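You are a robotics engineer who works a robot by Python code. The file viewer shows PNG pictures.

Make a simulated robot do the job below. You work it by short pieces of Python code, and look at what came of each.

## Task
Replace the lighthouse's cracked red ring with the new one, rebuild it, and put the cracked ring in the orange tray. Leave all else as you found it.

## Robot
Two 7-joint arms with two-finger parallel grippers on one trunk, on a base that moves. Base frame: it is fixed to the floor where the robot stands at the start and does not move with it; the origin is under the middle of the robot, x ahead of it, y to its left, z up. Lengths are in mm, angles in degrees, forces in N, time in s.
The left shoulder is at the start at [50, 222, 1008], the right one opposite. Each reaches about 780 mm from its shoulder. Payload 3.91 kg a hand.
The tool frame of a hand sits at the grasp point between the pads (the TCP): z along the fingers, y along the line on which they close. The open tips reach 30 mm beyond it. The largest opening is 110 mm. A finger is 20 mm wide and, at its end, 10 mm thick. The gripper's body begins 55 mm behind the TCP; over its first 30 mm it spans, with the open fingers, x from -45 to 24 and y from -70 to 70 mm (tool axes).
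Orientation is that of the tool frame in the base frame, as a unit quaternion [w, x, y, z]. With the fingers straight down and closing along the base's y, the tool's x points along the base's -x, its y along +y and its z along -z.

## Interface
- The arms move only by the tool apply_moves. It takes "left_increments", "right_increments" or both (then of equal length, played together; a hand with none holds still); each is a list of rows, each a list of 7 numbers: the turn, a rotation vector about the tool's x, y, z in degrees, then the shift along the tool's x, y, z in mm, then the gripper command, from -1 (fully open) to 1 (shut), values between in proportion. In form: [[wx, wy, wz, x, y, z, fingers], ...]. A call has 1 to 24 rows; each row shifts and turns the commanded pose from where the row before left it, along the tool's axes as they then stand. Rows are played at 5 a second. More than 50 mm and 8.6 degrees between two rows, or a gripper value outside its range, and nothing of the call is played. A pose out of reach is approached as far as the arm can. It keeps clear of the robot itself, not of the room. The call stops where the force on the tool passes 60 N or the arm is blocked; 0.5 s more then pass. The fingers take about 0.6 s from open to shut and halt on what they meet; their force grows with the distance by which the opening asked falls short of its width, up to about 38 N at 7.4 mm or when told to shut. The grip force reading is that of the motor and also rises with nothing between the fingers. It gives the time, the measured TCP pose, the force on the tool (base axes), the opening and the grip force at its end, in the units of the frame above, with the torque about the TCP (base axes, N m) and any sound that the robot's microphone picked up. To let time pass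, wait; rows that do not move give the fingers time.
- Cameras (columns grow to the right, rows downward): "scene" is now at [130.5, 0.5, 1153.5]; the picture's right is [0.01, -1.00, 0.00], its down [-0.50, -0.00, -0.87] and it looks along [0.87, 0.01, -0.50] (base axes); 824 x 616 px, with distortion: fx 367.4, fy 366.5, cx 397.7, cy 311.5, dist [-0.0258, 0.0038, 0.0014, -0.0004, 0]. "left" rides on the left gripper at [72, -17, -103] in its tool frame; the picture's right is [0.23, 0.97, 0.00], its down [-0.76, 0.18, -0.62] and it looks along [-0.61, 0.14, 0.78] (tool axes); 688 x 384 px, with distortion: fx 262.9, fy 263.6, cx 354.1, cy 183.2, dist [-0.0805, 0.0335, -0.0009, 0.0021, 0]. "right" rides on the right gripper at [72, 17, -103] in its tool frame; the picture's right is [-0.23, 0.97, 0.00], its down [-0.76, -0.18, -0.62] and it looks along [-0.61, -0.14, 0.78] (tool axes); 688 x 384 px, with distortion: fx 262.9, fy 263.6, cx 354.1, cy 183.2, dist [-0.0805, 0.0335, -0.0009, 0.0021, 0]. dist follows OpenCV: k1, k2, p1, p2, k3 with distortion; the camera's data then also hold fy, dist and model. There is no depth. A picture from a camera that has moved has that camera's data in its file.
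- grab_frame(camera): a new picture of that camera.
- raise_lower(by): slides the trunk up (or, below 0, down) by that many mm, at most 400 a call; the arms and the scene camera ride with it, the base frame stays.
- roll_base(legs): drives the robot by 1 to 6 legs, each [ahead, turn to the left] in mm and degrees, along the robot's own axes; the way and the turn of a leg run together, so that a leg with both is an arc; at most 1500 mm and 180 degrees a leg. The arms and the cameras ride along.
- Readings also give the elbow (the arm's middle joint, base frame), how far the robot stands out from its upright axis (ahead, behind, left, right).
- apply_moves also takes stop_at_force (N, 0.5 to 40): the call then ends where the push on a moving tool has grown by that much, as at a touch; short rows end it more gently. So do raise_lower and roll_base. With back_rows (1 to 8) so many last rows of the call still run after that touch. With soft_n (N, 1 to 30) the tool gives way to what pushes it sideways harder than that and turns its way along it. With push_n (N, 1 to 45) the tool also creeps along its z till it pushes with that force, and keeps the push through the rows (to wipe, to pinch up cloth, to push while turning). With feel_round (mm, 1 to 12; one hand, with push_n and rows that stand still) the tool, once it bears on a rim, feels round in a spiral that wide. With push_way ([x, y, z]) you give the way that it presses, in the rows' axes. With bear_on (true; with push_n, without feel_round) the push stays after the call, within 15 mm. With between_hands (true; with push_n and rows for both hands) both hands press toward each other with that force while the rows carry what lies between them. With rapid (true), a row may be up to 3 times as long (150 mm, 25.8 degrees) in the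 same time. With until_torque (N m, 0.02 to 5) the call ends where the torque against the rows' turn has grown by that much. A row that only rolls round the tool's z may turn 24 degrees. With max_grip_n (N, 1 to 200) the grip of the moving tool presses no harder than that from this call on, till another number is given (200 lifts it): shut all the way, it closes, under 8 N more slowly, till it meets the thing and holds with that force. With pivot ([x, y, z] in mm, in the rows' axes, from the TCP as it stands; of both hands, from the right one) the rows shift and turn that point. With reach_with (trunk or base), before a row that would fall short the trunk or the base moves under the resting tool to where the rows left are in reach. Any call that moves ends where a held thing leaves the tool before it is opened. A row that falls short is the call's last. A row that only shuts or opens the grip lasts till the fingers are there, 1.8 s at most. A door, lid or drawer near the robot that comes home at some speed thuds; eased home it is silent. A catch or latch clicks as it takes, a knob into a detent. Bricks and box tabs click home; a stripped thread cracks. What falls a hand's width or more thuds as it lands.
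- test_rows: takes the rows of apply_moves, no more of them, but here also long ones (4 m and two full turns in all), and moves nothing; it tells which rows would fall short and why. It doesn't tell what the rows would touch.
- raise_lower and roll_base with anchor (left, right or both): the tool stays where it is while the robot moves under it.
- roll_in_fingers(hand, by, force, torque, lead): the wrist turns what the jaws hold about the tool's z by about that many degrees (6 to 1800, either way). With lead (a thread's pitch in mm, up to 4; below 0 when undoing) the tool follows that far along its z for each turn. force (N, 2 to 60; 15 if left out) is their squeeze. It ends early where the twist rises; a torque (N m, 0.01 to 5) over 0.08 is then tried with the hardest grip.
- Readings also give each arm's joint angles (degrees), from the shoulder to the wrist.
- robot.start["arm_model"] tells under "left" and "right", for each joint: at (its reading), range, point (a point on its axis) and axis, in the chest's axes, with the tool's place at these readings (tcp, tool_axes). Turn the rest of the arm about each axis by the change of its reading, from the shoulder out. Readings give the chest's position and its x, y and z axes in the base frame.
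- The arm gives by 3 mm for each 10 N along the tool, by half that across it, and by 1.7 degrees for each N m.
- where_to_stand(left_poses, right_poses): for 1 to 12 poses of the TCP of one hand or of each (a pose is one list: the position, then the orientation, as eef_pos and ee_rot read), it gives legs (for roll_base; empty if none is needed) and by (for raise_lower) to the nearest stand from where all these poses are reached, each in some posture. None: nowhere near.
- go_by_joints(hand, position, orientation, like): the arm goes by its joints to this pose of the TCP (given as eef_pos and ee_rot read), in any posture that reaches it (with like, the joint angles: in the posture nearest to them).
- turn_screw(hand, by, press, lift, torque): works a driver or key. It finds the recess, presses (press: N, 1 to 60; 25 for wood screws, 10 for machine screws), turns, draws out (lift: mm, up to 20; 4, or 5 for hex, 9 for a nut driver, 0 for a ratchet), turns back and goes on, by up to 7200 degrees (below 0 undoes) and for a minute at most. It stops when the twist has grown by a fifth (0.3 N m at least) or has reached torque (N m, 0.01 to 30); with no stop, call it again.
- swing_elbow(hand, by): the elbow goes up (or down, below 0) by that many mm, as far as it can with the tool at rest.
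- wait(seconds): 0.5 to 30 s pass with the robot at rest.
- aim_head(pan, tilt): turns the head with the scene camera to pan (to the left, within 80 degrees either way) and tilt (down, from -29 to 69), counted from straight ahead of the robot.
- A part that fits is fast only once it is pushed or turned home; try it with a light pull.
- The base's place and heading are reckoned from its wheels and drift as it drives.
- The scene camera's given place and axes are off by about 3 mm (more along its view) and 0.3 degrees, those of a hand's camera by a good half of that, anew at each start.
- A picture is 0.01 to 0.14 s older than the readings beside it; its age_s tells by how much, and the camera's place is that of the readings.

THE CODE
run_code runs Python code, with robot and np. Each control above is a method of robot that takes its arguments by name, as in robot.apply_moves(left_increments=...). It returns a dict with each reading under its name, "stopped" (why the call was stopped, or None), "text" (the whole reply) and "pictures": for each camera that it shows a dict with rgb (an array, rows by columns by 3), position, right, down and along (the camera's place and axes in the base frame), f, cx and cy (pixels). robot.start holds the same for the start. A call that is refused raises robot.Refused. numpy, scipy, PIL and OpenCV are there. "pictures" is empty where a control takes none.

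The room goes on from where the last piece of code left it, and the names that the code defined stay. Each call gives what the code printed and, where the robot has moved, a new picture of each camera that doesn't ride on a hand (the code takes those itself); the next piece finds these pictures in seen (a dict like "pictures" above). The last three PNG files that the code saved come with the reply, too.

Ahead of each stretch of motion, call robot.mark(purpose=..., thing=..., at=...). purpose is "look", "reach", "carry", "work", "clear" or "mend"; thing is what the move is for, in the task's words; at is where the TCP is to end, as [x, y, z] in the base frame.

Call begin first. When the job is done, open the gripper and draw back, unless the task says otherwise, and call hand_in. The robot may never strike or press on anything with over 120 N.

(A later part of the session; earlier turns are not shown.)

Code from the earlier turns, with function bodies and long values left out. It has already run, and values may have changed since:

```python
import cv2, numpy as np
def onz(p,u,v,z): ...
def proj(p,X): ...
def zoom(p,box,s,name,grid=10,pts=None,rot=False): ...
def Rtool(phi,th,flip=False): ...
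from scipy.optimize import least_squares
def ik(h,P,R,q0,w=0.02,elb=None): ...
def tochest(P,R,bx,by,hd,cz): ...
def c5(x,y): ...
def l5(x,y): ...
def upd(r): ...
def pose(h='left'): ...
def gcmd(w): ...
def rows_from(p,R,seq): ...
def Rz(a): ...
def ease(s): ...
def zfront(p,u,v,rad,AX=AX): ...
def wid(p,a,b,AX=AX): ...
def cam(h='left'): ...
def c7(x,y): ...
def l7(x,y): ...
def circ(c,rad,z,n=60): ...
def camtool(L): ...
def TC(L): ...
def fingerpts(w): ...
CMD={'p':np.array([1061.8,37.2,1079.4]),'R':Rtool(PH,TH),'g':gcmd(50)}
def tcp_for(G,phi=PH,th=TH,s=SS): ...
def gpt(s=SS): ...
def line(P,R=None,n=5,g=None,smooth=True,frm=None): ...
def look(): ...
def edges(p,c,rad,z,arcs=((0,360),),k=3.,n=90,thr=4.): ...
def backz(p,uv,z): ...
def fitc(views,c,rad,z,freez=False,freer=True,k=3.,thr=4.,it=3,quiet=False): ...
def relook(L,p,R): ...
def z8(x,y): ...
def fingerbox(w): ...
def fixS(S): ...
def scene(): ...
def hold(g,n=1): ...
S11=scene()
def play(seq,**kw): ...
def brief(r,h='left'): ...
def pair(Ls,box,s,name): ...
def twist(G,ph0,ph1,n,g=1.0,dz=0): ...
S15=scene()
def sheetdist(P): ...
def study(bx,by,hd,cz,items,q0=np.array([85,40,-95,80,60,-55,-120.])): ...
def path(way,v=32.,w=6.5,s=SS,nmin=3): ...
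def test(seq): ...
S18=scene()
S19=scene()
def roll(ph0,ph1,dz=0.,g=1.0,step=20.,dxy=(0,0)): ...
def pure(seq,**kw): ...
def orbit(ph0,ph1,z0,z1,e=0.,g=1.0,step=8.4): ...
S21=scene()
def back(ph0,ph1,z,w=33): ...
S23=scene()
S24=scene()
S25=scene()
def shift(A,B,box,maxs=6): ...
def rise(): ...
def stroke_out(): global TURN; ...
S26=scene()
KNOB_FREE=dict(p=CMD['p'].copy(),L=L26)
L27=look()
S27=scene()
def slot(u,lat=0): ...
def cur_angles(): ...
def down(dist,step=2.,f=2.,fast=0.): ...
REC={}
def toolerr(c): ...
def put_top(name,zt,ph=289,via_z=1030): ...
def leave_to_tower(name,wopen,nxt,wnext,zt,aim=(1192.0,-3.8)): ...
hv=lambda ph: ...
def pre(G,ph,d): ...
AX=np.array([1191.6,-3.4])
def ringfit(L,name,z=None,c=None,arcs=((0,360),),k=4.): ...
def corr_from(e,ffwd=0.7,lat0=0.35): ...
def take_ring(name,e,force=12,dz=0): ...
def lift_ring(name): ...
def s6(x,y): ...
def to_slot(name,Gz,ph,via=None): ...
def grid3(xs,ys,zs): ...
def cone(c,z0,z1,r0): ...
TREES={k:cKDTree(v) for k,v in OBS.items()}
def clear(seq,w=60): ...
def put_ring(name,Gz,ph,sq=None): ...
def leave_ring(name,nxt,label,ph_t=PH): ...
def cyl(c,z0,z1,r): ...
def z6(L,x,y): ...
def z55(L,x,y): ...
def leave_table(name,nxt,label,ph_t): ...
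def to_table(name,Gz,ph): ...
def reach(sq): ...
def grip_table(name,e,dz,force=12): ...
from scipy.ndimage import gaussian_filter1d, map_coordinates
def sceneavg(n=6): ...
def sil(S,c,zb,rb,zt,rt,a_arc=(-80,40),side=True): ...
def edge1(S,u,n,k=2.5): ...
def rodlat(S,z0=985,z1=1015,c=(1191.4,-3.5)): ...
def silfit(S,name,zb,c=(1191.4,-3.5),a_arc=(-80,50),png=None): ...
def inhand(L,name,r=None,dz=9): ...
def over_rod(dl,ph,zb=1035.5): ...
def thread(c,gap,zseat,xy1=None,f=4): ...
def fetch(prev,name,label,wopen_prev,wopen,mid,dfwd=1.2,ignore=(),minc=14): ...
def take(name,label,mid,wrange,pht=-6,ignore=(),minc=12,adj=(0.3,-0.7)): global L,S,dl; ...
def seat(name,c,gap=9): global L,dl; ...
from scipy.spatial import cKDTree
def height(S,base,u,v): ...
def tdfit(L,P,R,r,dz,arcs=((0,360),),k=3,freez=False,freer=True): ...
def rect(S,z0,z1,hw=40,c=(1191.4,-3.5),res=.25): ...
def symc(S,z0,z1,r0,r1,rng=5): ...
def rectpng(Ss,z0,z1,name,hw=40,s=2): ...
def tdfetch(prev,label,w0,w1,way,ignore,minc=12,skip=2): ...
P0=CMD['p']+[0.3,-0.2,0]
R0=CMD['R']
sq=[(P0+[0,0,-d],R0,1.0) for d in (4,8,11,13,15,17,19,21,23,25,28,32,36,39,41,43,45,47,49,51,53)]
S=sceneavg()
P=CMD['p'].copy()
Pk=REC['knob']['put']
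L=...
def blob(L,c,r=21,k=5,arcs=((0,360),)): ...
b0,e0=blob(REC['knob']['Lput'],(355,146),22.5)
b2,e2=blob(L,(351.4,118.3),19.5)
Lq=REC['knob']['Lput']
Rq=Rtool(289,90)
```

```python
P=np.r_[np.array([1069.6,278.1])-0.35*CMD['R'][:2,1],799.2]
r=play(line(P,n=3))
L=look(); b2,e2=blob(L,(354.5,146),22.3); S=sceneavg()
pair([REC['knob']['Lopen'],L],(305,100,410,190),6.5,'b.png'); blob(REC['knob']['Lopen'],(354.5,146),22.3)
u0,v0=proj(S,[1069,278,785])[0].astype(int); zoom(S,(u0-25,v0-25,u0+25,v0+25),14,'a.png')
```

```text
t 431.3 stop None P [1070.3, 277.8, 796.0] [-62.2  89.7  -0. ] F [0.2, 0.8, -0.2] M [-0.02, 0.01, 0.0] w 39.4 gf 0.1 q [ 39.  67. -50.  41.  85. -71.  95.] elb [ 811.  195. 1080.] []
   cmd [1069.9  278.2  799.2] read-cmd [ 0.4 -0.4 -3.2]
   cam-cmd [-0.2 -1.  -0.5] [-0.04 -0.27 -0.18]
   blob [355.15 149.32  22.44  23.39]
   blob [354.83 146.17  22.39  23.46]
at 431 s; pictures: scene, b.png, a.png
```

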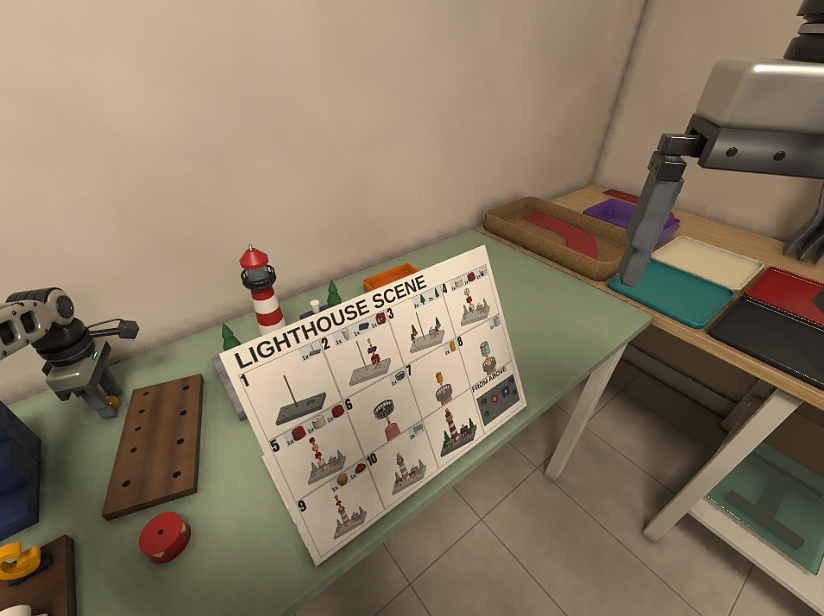

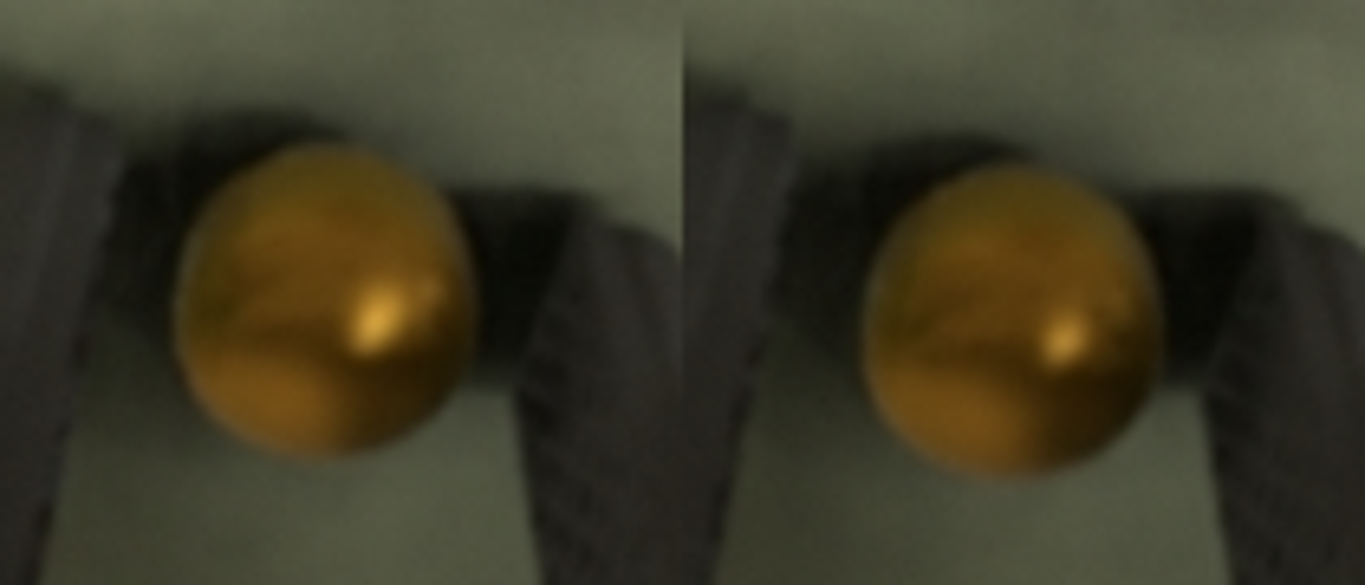

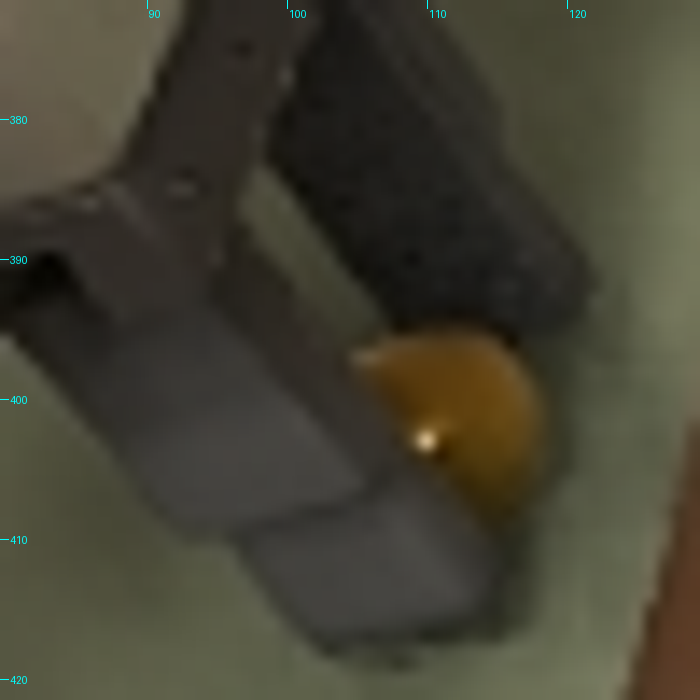

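```python
P=CMD['p']-1.6*CMD['R'][:,0]
r=play([(P,CMD['R'],CMD['g']),(P,CMD['R'],CMD['g']),(P,CMD['R'],1.0)],max_grip_n=15)
L=look(); b2,e2=blob(L,(354.5,146),22.3); Lgk=L
TREES.pop('knob',None)
Pt=np.array([1192.2,-4.4,1072.]); P=CMD['p'].copy()
way=[(P+[0,0,42],289,90,None),((1098,200,965),297,90,None),((1140,80,1062),308,90,None),((1168,24,1079),313,90,None),(Pt,315,90,None)]
sq=path(way,v=32,s=0); res=clear(sq,25); ok=reach(sq); print(len(sq))
if ok and min(res.values())>=10 and 22<r['left_grip_width']<26:
    robot.mark(purpose='carry',thing='gold knob onto the thread',at=[float(a) for a in Pt])
    r=play(sq); CMD['ph']=315
    L=look(); S=sceneavg(); blob(L,(354.5,146),22.3); rectpng([S27,S],980,1095,'a.png',hw=32,s=1.9); pair([L27,L],(300,60,410,190),6.3,'c.png')
```

```text
t 433.0 stop None P [1069.8, 279.3, 798.1] [-62.2  89.7  -0. ] F [1.4, -0.3, 0.3] M [0.01, 0.0, -0.01] w 24.2 gf 14.3 q [ 39.  68. -50.  41.  86. -71.  95.] elb [ 808.  195. 1083.] []
   cmd [1069.4  279.7  799.2] read-cmd [ 0.4 -0.4 -1.1]
   cam-cmd [-0.5  0.3 -1.5] [-0.18 -0.13 -0.14]
   blob [354.86 144.66  22.54  23.34]
   clear {'sheet': 187, 'smalltree': 168, 'bigtree': 134, 'letters': 186, 'rod': 23, 'house': 202, 'cracked': 218, 'stand': 56, 'tower': 91, 'gal': 72, 'gl': 51, 'rf': 28}
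   every row is in reach
18
t 437.0 stop None P [1190.3, -3.8, 1071.4] [-112.5   89.9    0.1] F [-0.8, 0.1, -0.9] M [0.0, 0.0, 0.02] w 24.1 gf 14.3 q [  86.   39.  -51.   43.   60. -111.  151.] elb [ 924.   58. 1167.] []
   cmd [1192.2   -4.4 1072. ] read-cmd [-1.9  0.6 -0.6]
   cam-cmd [-1.8  0.9  0.2] [-0.07 -0.07 -0.07]
   blob [355.15 144.56  22.68  22.53]
at 437 s; pictures: scene, a.png, c.png
```

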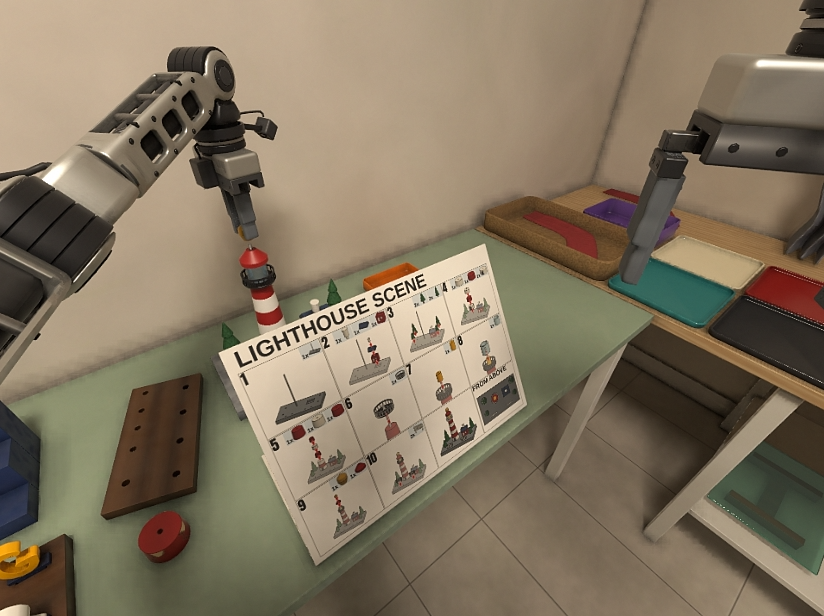

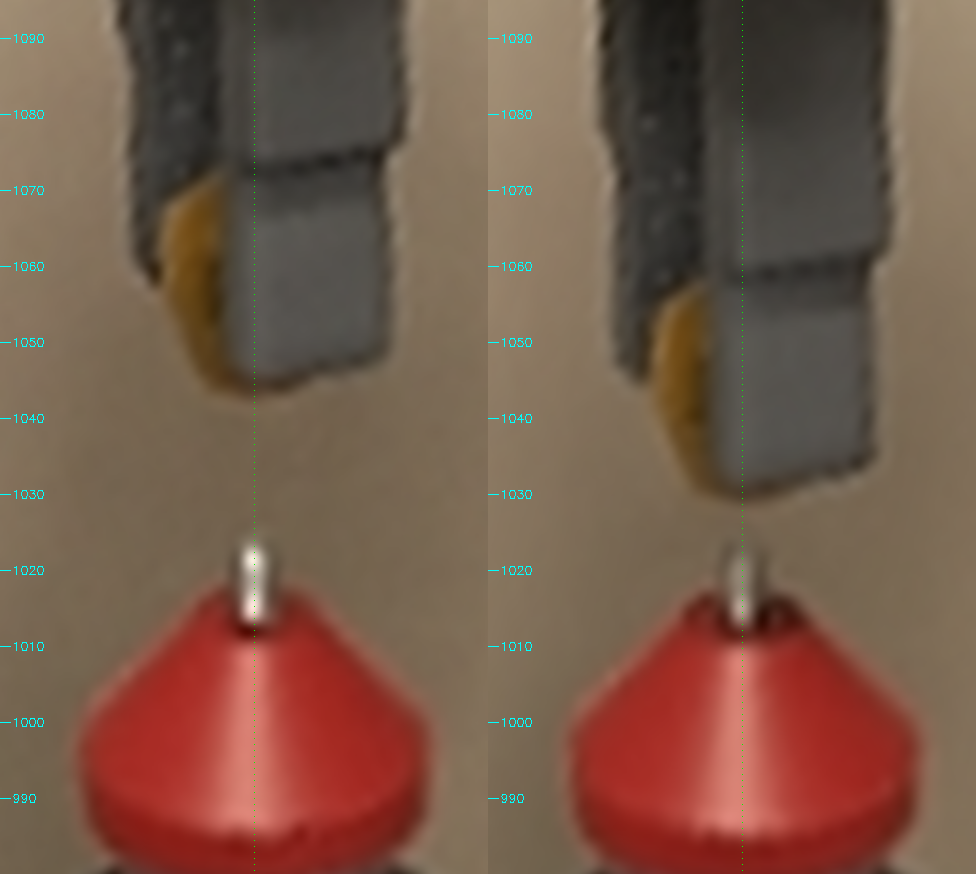

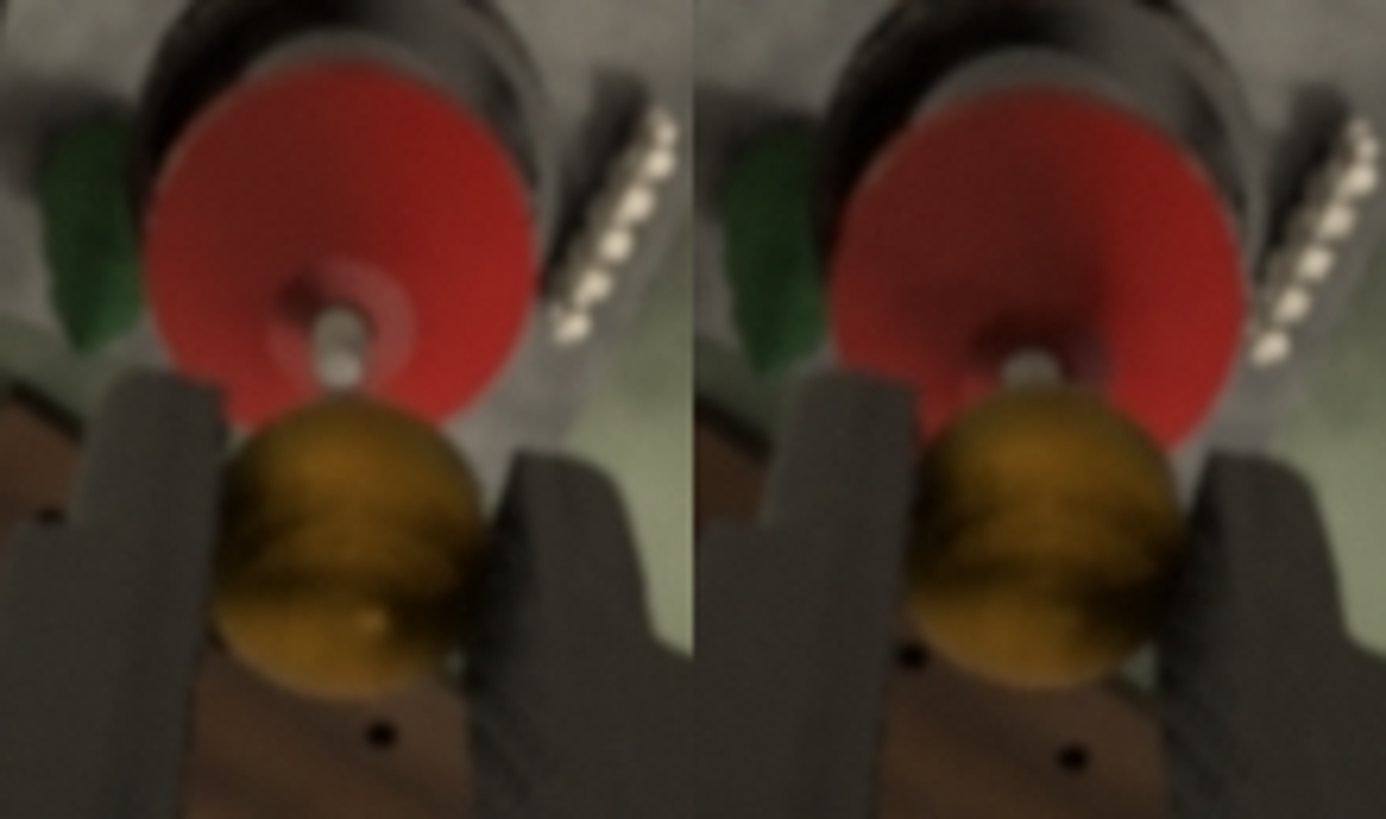

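```python
P0=CMD['p']+[0.5,0.25,0]; R0=CMD['R']
sq=[(P0+[0,0,-d],R0,1.0) for d in (4,7.5,9.5,11,12.5,14,15.5,17,18.5,20,21.5,23)]
r=play(sq,stop_at_force=3.5)
L=look(); S=sceneavg(); blob(L,(354.5,146),22.3); rectpng([S26,S],980,1075,'a.png',hw=32,s=1.9); pair([KNOB_FREE['L'],L],(300,60,410,190),6.3,'c.png')
```

```text
t 438.9 stop stopped in row 7 (left hand): the force on the tool changed by as much as was asked; the commanded pose now lies on the row's line, as far along as the tool got P [1191.8, -3.1, 1056.5] [-85.9  89.7   0.2] F [-0.1, 0.3, 0.4] M [-0.01, 0.08, 0.02] w 24.1 gf 14.1 q [  84.   39.  -51.   44.   60. -110.  151.] elb [ 922.   58. 1160.] []
   STOPPED cmd [1192.7   -4.1 1056.6]
   cam-cmd [-0.3 -0.6  0.1] [-0.1  -0.09  0.05]
   blob [355.39 145.19  22.33  22.33]
at 439 s; pictures: scene, a.png, c.png
```

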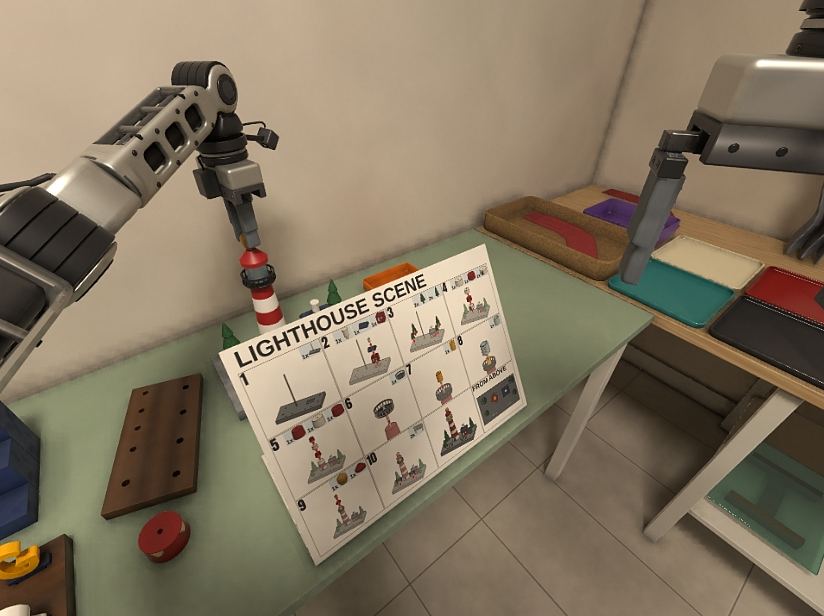

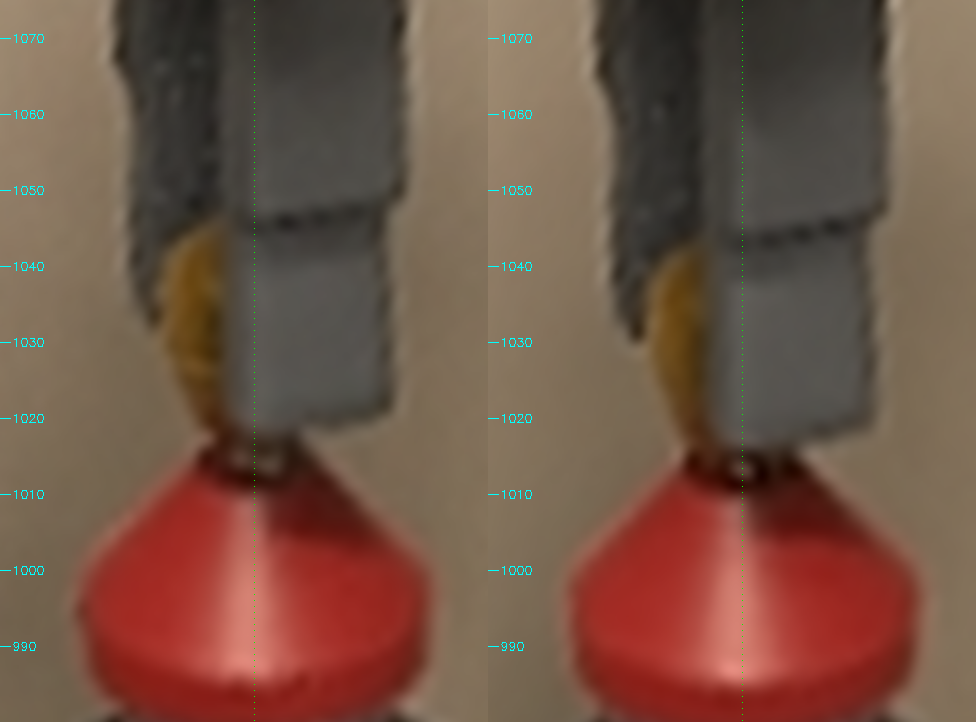

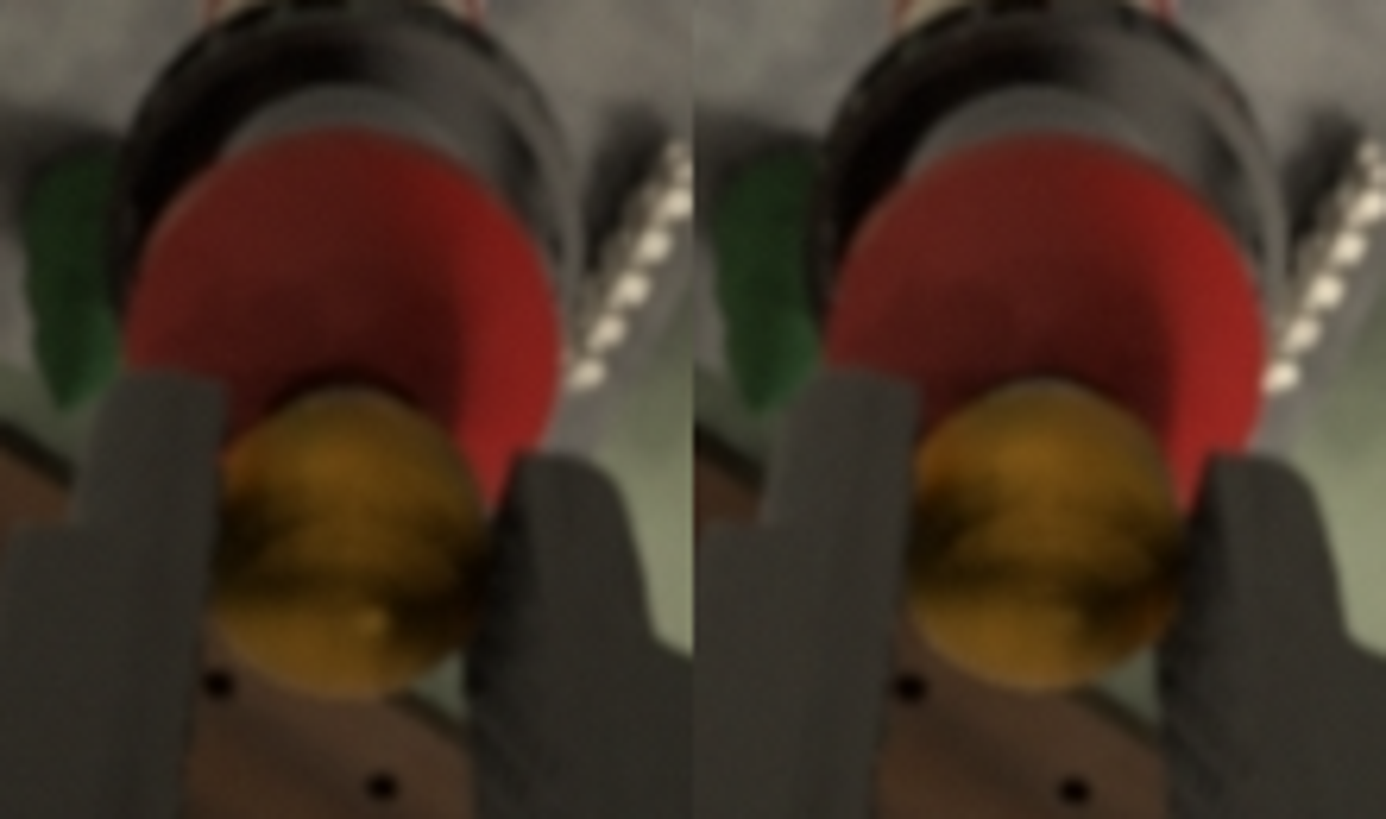

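```python
e=0.4; AX=CMD['p'][:2]+e*CMD['R'][:2,0]+[-0.3,0]; z0=CMD['p'][2]-1.4
robot.mark(purpose='work',thing='screw the gold knob on',at=[float(AX[0]),float(AX[1]),float(z0-1)])
sq=orbit(315,290,z0,z0-0.1,e=e,g=1.0,step=8.4)+orbit(290,0,z0-0.1,z0-1.0,e=e,g=1.0,step=20)
try:
    print(robot.test_rows(left_increments=rows_from(CMD['p'],CMD['R'],sq))['text'])
    r=play(sq,until_torque=0.1)
except robot.Refused as ex: print('refused',ex)
CMD['ph']=0; print(cur_angles())
L=look(); S=sceneavg(); blob(L,(354.5,146),22.3); rectpng([S],980,1075,'a.png',hw=32,s=1.9); zoom(L,(300,60,410,190),6,'c.png')
```

```text
every row is in reach
t 442.9 stop None P [1190.8, -2.4, 1055.7] [-33.7  89.6   0.2] F [1.5, 1.6, 4.1] M [0.02, -0.04, 0.02] w 24.1 gf 14.8 q [  88.   42.  -66.   44.   73. -105. -161.] elb [ 923.   71. 1177.] []
   cmd [1192.3   -4.4 1054.2] read-cmd [-1.5  2.   1.5]
(np.float64(0.0), np.float64(90.0))
   cam-cmd [-0.6  2.1  2.3] [-0.23 -0.23 -0.07]
   blob [355.24 145.83  22.22  22.72]
at 443 s; pictures: scene, a.png, c.png
```

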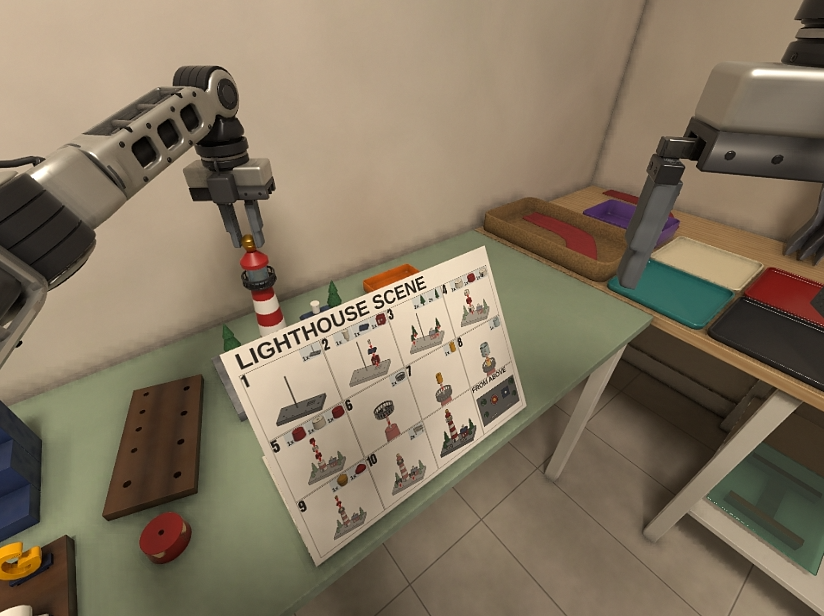

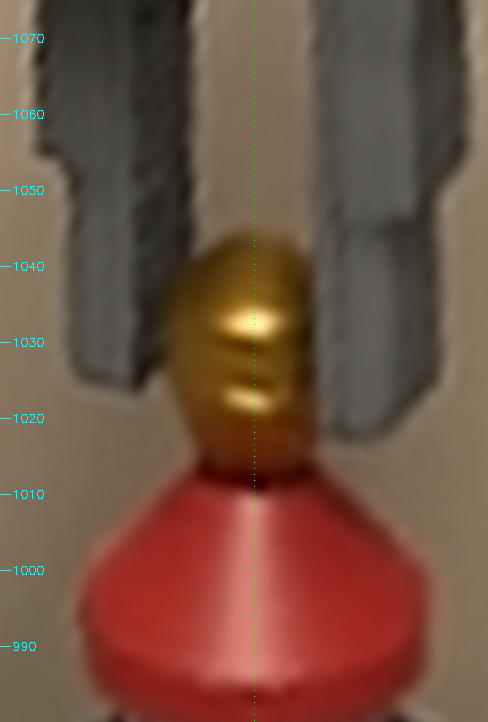

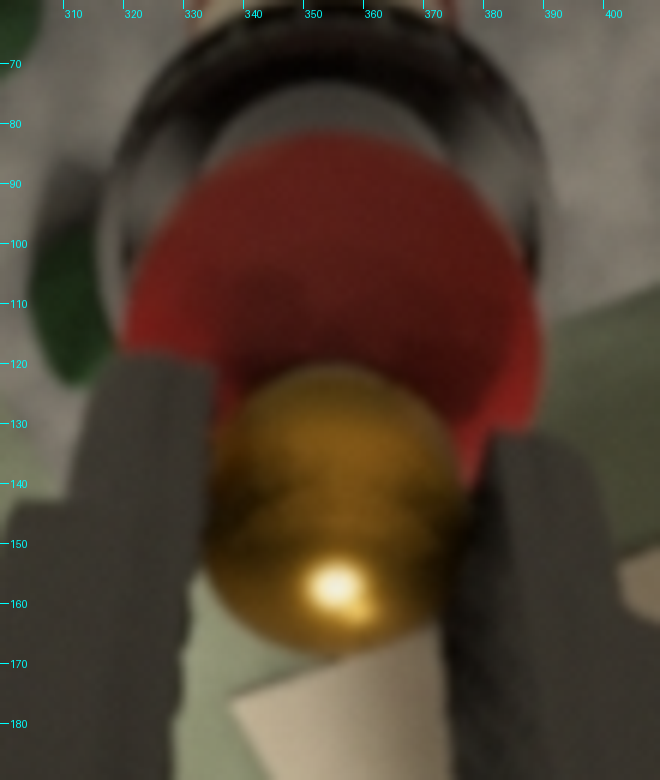

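```python
Lk1=L; Sk1=S
def knobtop(S):
    im,ss,zz=rect(S,1025,1060,hw=8); m=(np.abs(ss+1.5)<2.6); f=(im[...,2]/(im[...,0]+5))[:,m].mean(1)
    g=-gaussian_filter1d(f,3,order=1); i=np.argmax(g[8:100])+8; return round(float(zz[i]),2)
print('now',knobtop(S))
for k in range(8,28):
    nm='S%d'%k
    if nm in globals():
        try: print(nm,knobtop(globals()[nm]),np.round(globals()[nm]['position'],0),end=' | ')
        except Exception as ex: pass
rectpng([S11,S15,S19,S21,S23,S],990,1060,'a.png',hw=22,s=1.4)
```

```text
now 1044.0
S8 1039.0 [ 539. -100. 1234.] | S9 1045.75 [ 539. -104. 1236.] | S11 1052.75 [ 540. -104. 1236.] | S12 1056.0 [ 540. -104. 1236.] | S13 1057.0 [ 541. -104. 1236.] | S14 1058.0 [ 542. -104. 1236.] | S15 1057.75 [ 540. -104. 1236.] | S16 1051.75 [ 540. -104. 1236.] | S17 1042.5 [ 540. -104. 1306.] | S18 1040.25 [ 645. -244. 1306.] | S19 1040.75 [ 645. -244. 1306.] | S21 1039.75 [ 646. -244. 1307.] | S23 1041.75 [ 645. -244. 1307.] | S24 1041.75 [ 645. -244. 1306.] | S25 1042.25 [ 645. -244. 1306.] | S26 1047.25 [ 645. -244. 1306.] | S27 1045.75 [ 645. -244. 1306.] |
at 443 s; pictures: a.png
```

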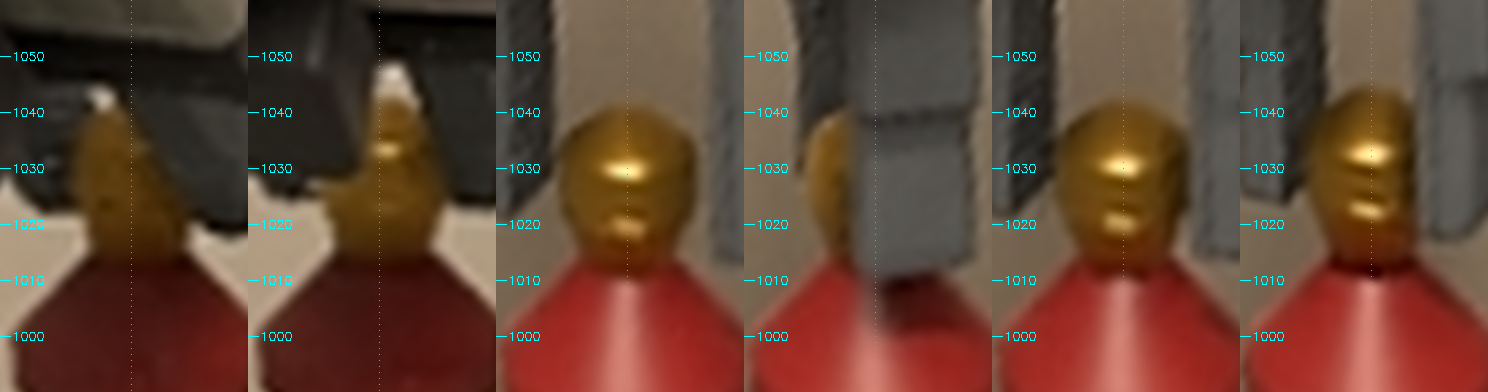

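```python
def hl(S):
    im,ss,zz=rect(S,1025,1040,hw=7); f=im.sum(2); f=np.clip(f-(f.max()*.6+np.median(f)*.4),0,None)
    return round(float((f.sum(1)@zz)/f.sum()),2),round(float((f.sum(0)@ss)/f.sum()),2)
for nm in ('S18','S19','S23','S24','S25','S'): print(nm,hl(globals()[nm]))
rectpng([S18,S19,S23,S24,S25,S],990,1060,'a.png',hw=22,s=1.4)
```

```text
S18 (1029.66, -1.28)
S19 (1029.64, -1.17)
S23 (1030.43, -1.29)
S24 (1029.86, -2.72)
S25 (1031.28, -1.04)
S (1032.61, -1.25)
at 443 s; pictures: a.png
```

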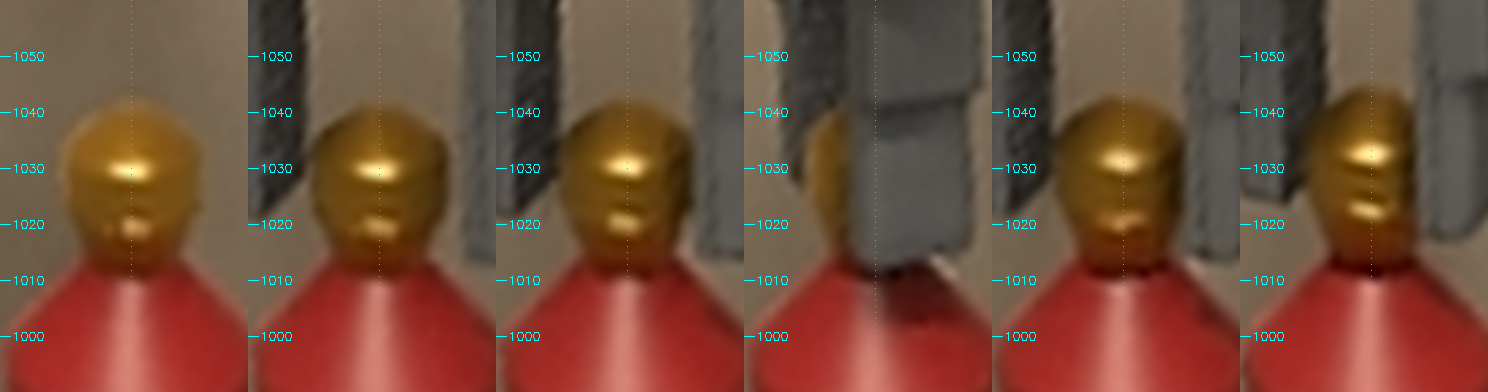

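```python
AX=AX+np.array([0.1,0.15])
def stroke(end=0,tq=0.1,step=21.):
    z=CMD['p'][2]; g=gcmd(33)
    play([(np.r_[AX,z],CMD['R'],g)]*2+orbit(cur_angles()[0],315,z,z,g=g,step=23.5)); CMD['ph']=315
    play(hold(1.0,1),max_grip_n=13)
    r=play(orbit(315,end,z,z-0.9*(315-end)/360,step=step),until_torque=tq)
    if not r['stopped']: CMD['ph']=end
    return r
for i in range(2):
    r=stroke()
    if r['stopped']: break
    print('   height above tight',round(hl(sceneavg())[0]-1029.65,2))
S=sceneavg(); rectpng([S19,S],990,1060,'a.png',hw=22,s=1.8)
```

```text
t 447.2 stop None P [1192.8, -3.3, 1053.1] [-94.   89.6   0.3] F [0.2, 0.0, -0.2] M [0.0, -0.03, 0.01] w 33.0 gf 0.1 q [  80.   37.  -41.   44.   51. -112.  150.] elb [ 928.   50. 1151.] []
   cmd [1192.8   -4.3 1054.2] read-cmd [ 0.   1.  -1.1]
t 448.3 stop None P [1192.7, -3.4, 1053.0] [-94.   89.6   0.3] F [0.9, -0.9, 0.6] M [0.02, -0.03, 0.01] w 24.5 gf 10.9 q [  80.   37.  -41.   44.   52. -112.  150.] elb [ 926.   51. 1148.] []
   cmd [1192.8   -4.3 1054.2] read-cmd [-0.1  0.9 -1.2]
t 451.9 stop None P [1191.6, -2.5, 1052.6] [-18.4  89.6   0.1] F [0.2, 0.1, 0.5] M [-0.02, 0.0, 0.0] w 24.3 gf 11.2 q [  86.   41.  -62.   45.   69. -105. -162.] elb [ 921.   69. 1170.] []
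   cmd [1192.8   -4.3 1053.4] read-cmd [-1.2  1.8 -0.8]
   height above tight 1.82
t 455.8 stop None P [1192.4, -4.4, 1052.9] [-67.5  89.8   0.1] F [-0.6, 0.2, 0.9] M [-0.02, 0.02, -0.01] w 33.3 gf 0.1 q [  77.   35.  -33.   44.   44. -113.  148.] elb [ 924.   41. 1141.] []
   cmd [1192.8   -4.3 1053.4] read-cmd [-0.4 -0.1 -0.5]
t 457.0 stop None P [1192.5, -4.5, 1052.5] [-22.4  89.9  -0. ] F [0.4, -0.3, 0.5] M [-0.01, -0.04, 0.0] w 23.7 gf 10.9 q [  77.   35.  -33.   44.   44. -113.  148.] elb [ 924.   41. 1141.] []
   cmd [1192.8   -4.3 1053.4] read-cmd [-0.3 -0.2 -0.9]
t 460.5 stop None P [1191.6, -3.6, 1051.5] [-63.5  89.7   0.2] F [0.0, 0.1, -1.1] M [-0.06, -0.05, 0.02] w 23.7 gf 11.2 q [  85.   41.  -59.   44.   67. -106. -162.] elb [ 919.   65. 1169.] []
   cmd [1192.8   -4.3 1052.6] read-cmd [-1.2  0.7 -1.1]
   height above tight 0.99
at 460 s; pictures: scene, a.png
```

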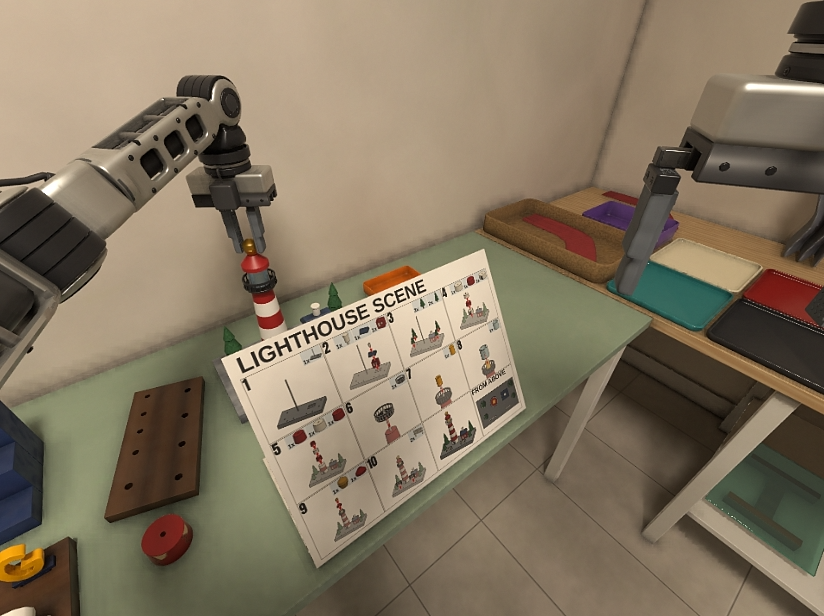

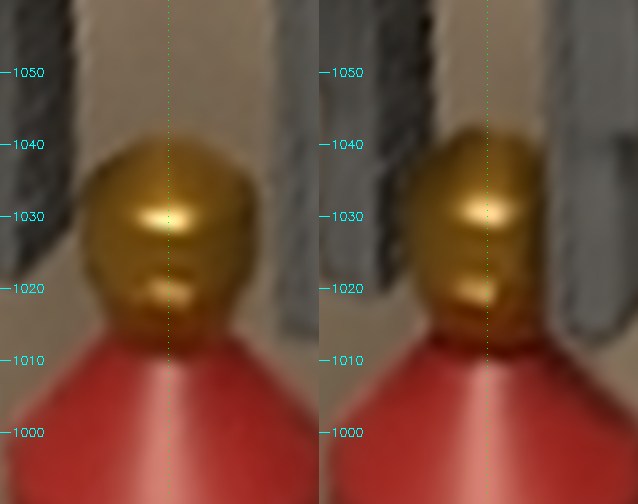

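```python
def sync_phi(ref):
    R=pose()[1]; y=R[:,1]; ph=np.degrees(np.arctan2(y[0],-y[1])); ph+=360*np.round((ref-ph)/360)
    CMD['R']=Rtool(ph,90); CMD['ph']=ph; print('   phi',round(ph,1)); return ph
z=CMD['p'][2]; g=gcmd(33)
play([(np.r_[AX,z],CMD['R'],g)]*2+orbit(0,315,z,z,g=g,step=23.5)); CMD['ph']=315
play(hold(1.0,1),max_grip_n=15)
sq=orbit(315,126,z,z-0.5,step=21.1)+orbit(126,0,z-0.5,z-0.85,step=10.6)
r=play(sq,until_torque=0.1)
if r['stopped']: sync_phi(157)
else: CMD['ph']=0
S=sceneavg(); print('   height above tight',round(hl(S)[0]-1029.65,2)); rectpng([S19,S],990,1060,'a.png',hw=22,s=1.8)
```

```text
t 464.3 stop None P [1191.8, -3.2, 1050.5] [-22.4  89.8  -0.1] F [0.2, 0.6, 0.6] M [0.01, 0.01, -0.01] w 32.6 gf 0.0 q [  77.   34.  -32.   44.   43. -113.  147.] elb [ 925.   41. 1139.] []
   cmd [1192.8   -4.3 1052.6] read-cmd [-1.   1.1 -2.1]
t 465.3 stop None P [1191.5, -3.5, 1050.5] [-49.   89.7   0. ] F [0.7, 0.1, 0.2] M [-0.06, 0.01, -0.01] w 24.0 gf 11.9 q [  77.   34.  -32.   44.   43. -113.  147.] elb [ 925.   41. 1139.] []
   cmd [1192.8   -4.3 1052.6] read-cmd [-1.3  0.8 -2.1]
t 470.3 stop None P [1194.4, -2.7, 1050.1] [-63.4  89.7   0.2] F [-0.4, -0.1, 0.4] M [0.02, 0.0, 0.01] w 24.0 gf 11.7 q [  86.   41.  -62.   44.   69. -105. -162.] elb [ 921.   68. 1172.] []
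   cmd [1192.8   -4.3 1051.7] read-cmd [ 1.6  1.6 -1.6]
   height above tight 0.03
at 470 s; pictures: scene, a.png
```

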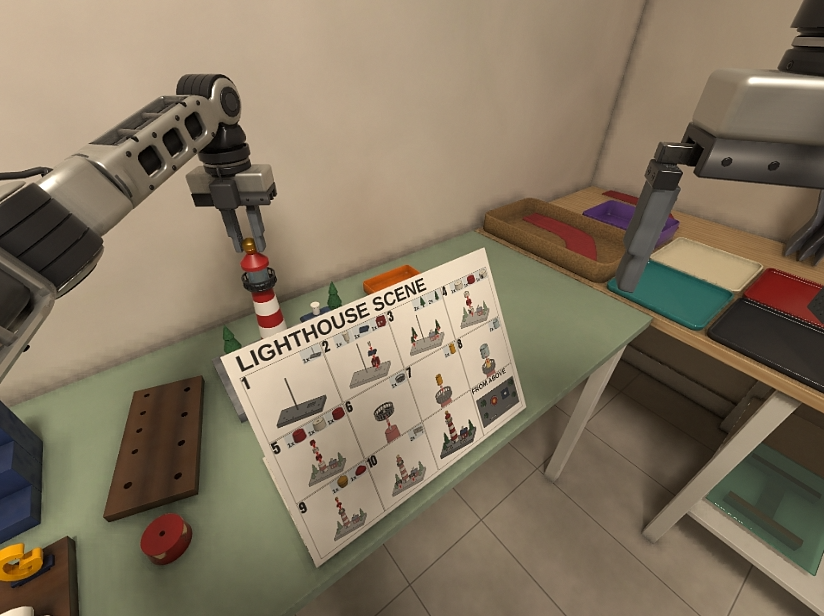

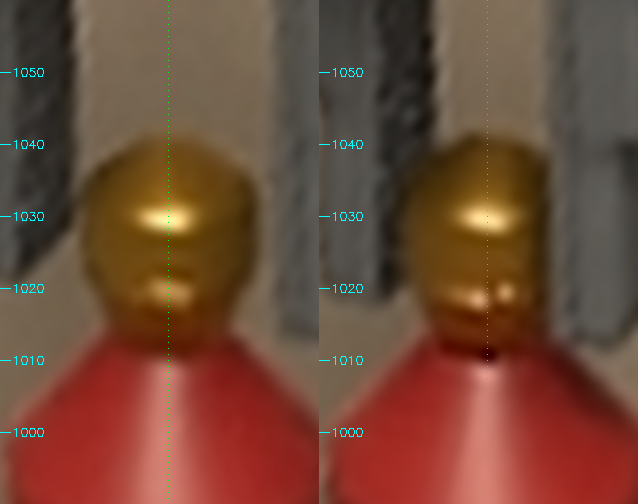

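```python
z=CMD['p'][2]; g=gcmd(33)
play([(np.r_[AX,z],CMD['R'],g)]*2+orbit(0,230,z,z,g=g,step=23.5)); CMD['ph']=230
play(hold(1.0,1),max_grip_n=18)
sq=orbit(230,50,z,z-0.3,step=7.51)
r=play(sq,until_torque=0.13); print(r['text'])
if r['stopped']: sync_phi(140)
else: CMD['ph']=50
S=sceneavg(); print('   height above tight',round(hl(S)[0]-1029.65,2)); rectpng([S19,S],990,1060,'a.png',hw=22,s=1.8)
```

```text
t 474.0 stop None P [1193.9, -2.6, 1050.6] [-83.5  89.6  -0.3] F [-0.5, 1.3, 0.3] M [0.02, -0.01, 0.04] w 33.1 gf 0.0 q [  80.   38.  -44.   44.   54. -110.   65.] elb [ 923.   52. 1149.] []
   cmd [1192.8   -4.3 1051.7] read-cmd [ 1.1  1.7 -1.1]
t 475.1 stop None P [1191.5, -2.5, 1049.7] [-46.5  89.6  -0.4] F [1.1, 2.1, 0.3] M [0.03, 0.03, -0.01] w 23.8 gf 18.3 q [  80.   38.  -44.   44.   54. -110.   65.] elb [ 923.   52. 1149.] []
   cmd [1192.8   -4.3 1051.7] read-cmd [-1.3  1.8 -2. ]
t 480.4 stop None P [1191.3, -2.9, 1049.3] [-110.    89.8    0.1] F [-2.8, -0.6, 0.0] M [0.04, 0.08, 0.04] w 23.8 gf 17.4 q [  84.   40.  -57.   44.   66. -106. -112.] elb [ 921.   63. 1164.] []
   cmd [1192.8   -4.3 1051.4] read-cmd [-1.5  1.4 -2.1]
t: 480.4
left_eef_pos: [1191.3, -2.9, 1049.3]
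left_ee_rot: [0.001, 0.906, 0.423, -0.001]
left_force: [-2.8, -0.6, 0.0]
left_moment: [0.04, 0.08, 0.04]
left_grip_width: 23.8
left_gripper_force: 17.4
left_joint angles: [84.5, 40.4, -57.4, 44.1, 65.6, -106.5, -112.5]
left_elbow: [920.9, 62.9, 1164.0]
right_eef_pos: [844.8, -464.6, 1192.6]
right_ee_rot: [0.0, 0.161, 0.987, 0.001]
right_force: [0.5, 0.1, 0.3]
right_moment: [0.01, -0.03, -0.01]
right_grip_width: 109.7
right_gripper_force: 0.1
right_joint angles: [106.4, 33.1, -70.5, 100.8, -69.5, 114.4, -105.4]
right_elbow: [683.1, -671.0, 1254.5]
left joints allow a turn about the tool's z of: [60.0, -290.0]
trunk travel left (down, up): [-422.0, 60.0]
robot x, y, heading: [517.3, -224.4, -18.4]
stands out: [626.0, 293.0, 525.0, 437.0]
chest position: [520.2, -226.3, 1175.8]
chest axes: [[0.9477, -0.3191, 0.0003], [0.3191, 0.9477, 0.0001], [-0.0003, 0.0, 1.0]]
head pan, tilt: [18.0, 38.1]
   height above tight -0.42
at 480 s; pictures: scene, a.png
```

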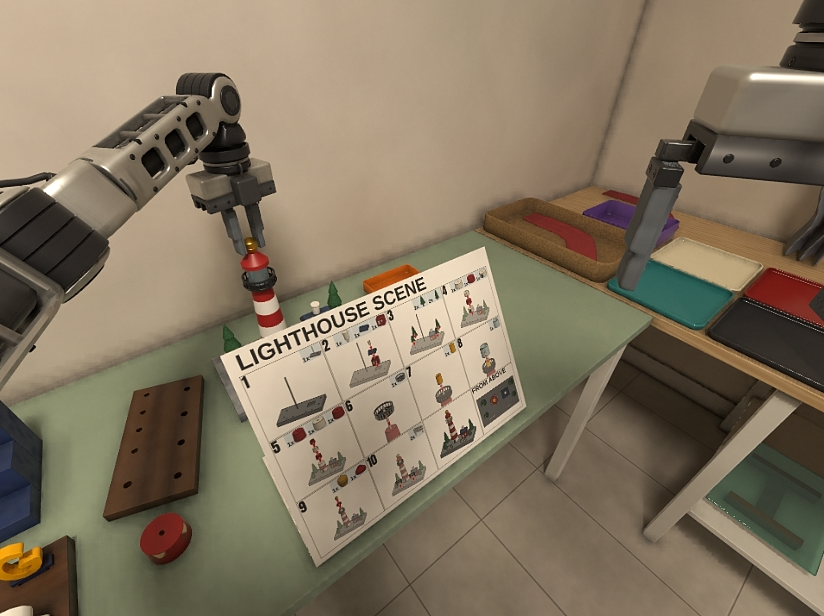

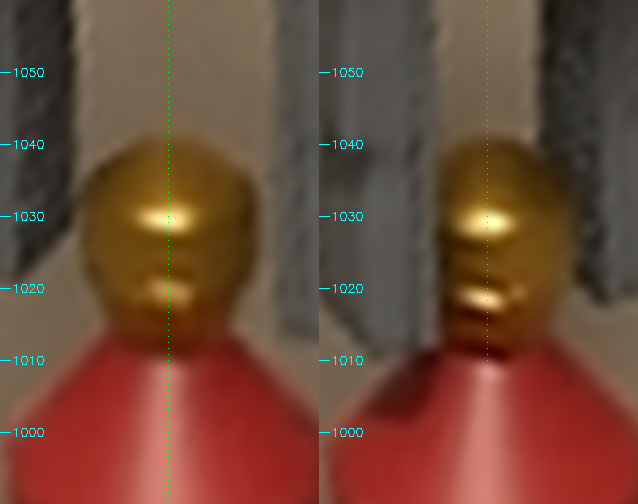

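```python
print('roof/gallery shift vs old',shift(S19,S,(238,262,276,290)), np.round(S['position'],1), np.round(S19['position'],1))
z=CMD['p'][2]; AX=AX+np.array([-0.3,0.0])
sq=orbit(50,-4,z,z-0.15,step=4.6)
r=play(sq,until_torque=0.11)
if r['stopped']: sync_phi(25)
else: CMD['ph']=-4
S=sceneavg(); print('   height above tight',round(hl(S)[0]-1029.65,2)); rectpng([S19,S],940,1060,'a.png',hw=32,s=1.8)
```

```text
roof/gallery shift vs old [0.95 3.08] [ 644.6 -244.3 1312.3] [ 644.9 -244.3 1306.5]
t 484.1 stop stopped in row 8 (left hand): the torque grew by the amount asked; the commanded pose is now the measured one P [1192.0, -2.6, 1049.5] [-17.6  89.7   0.1] F [0.8, 0.6, -0.2] M [-0.04, -0.02, -0.08] w 23.9 gf 17.8 q [  85.   41.  -61.   45.   68. -105. -144.] elb [ 920.   67. 1171.] []
   STOPPED cmd [1192.5   -4.3 1051.3]
   phi 17.9
   height above tight -0.31
at 484 s; pictures: scene, a.png
```

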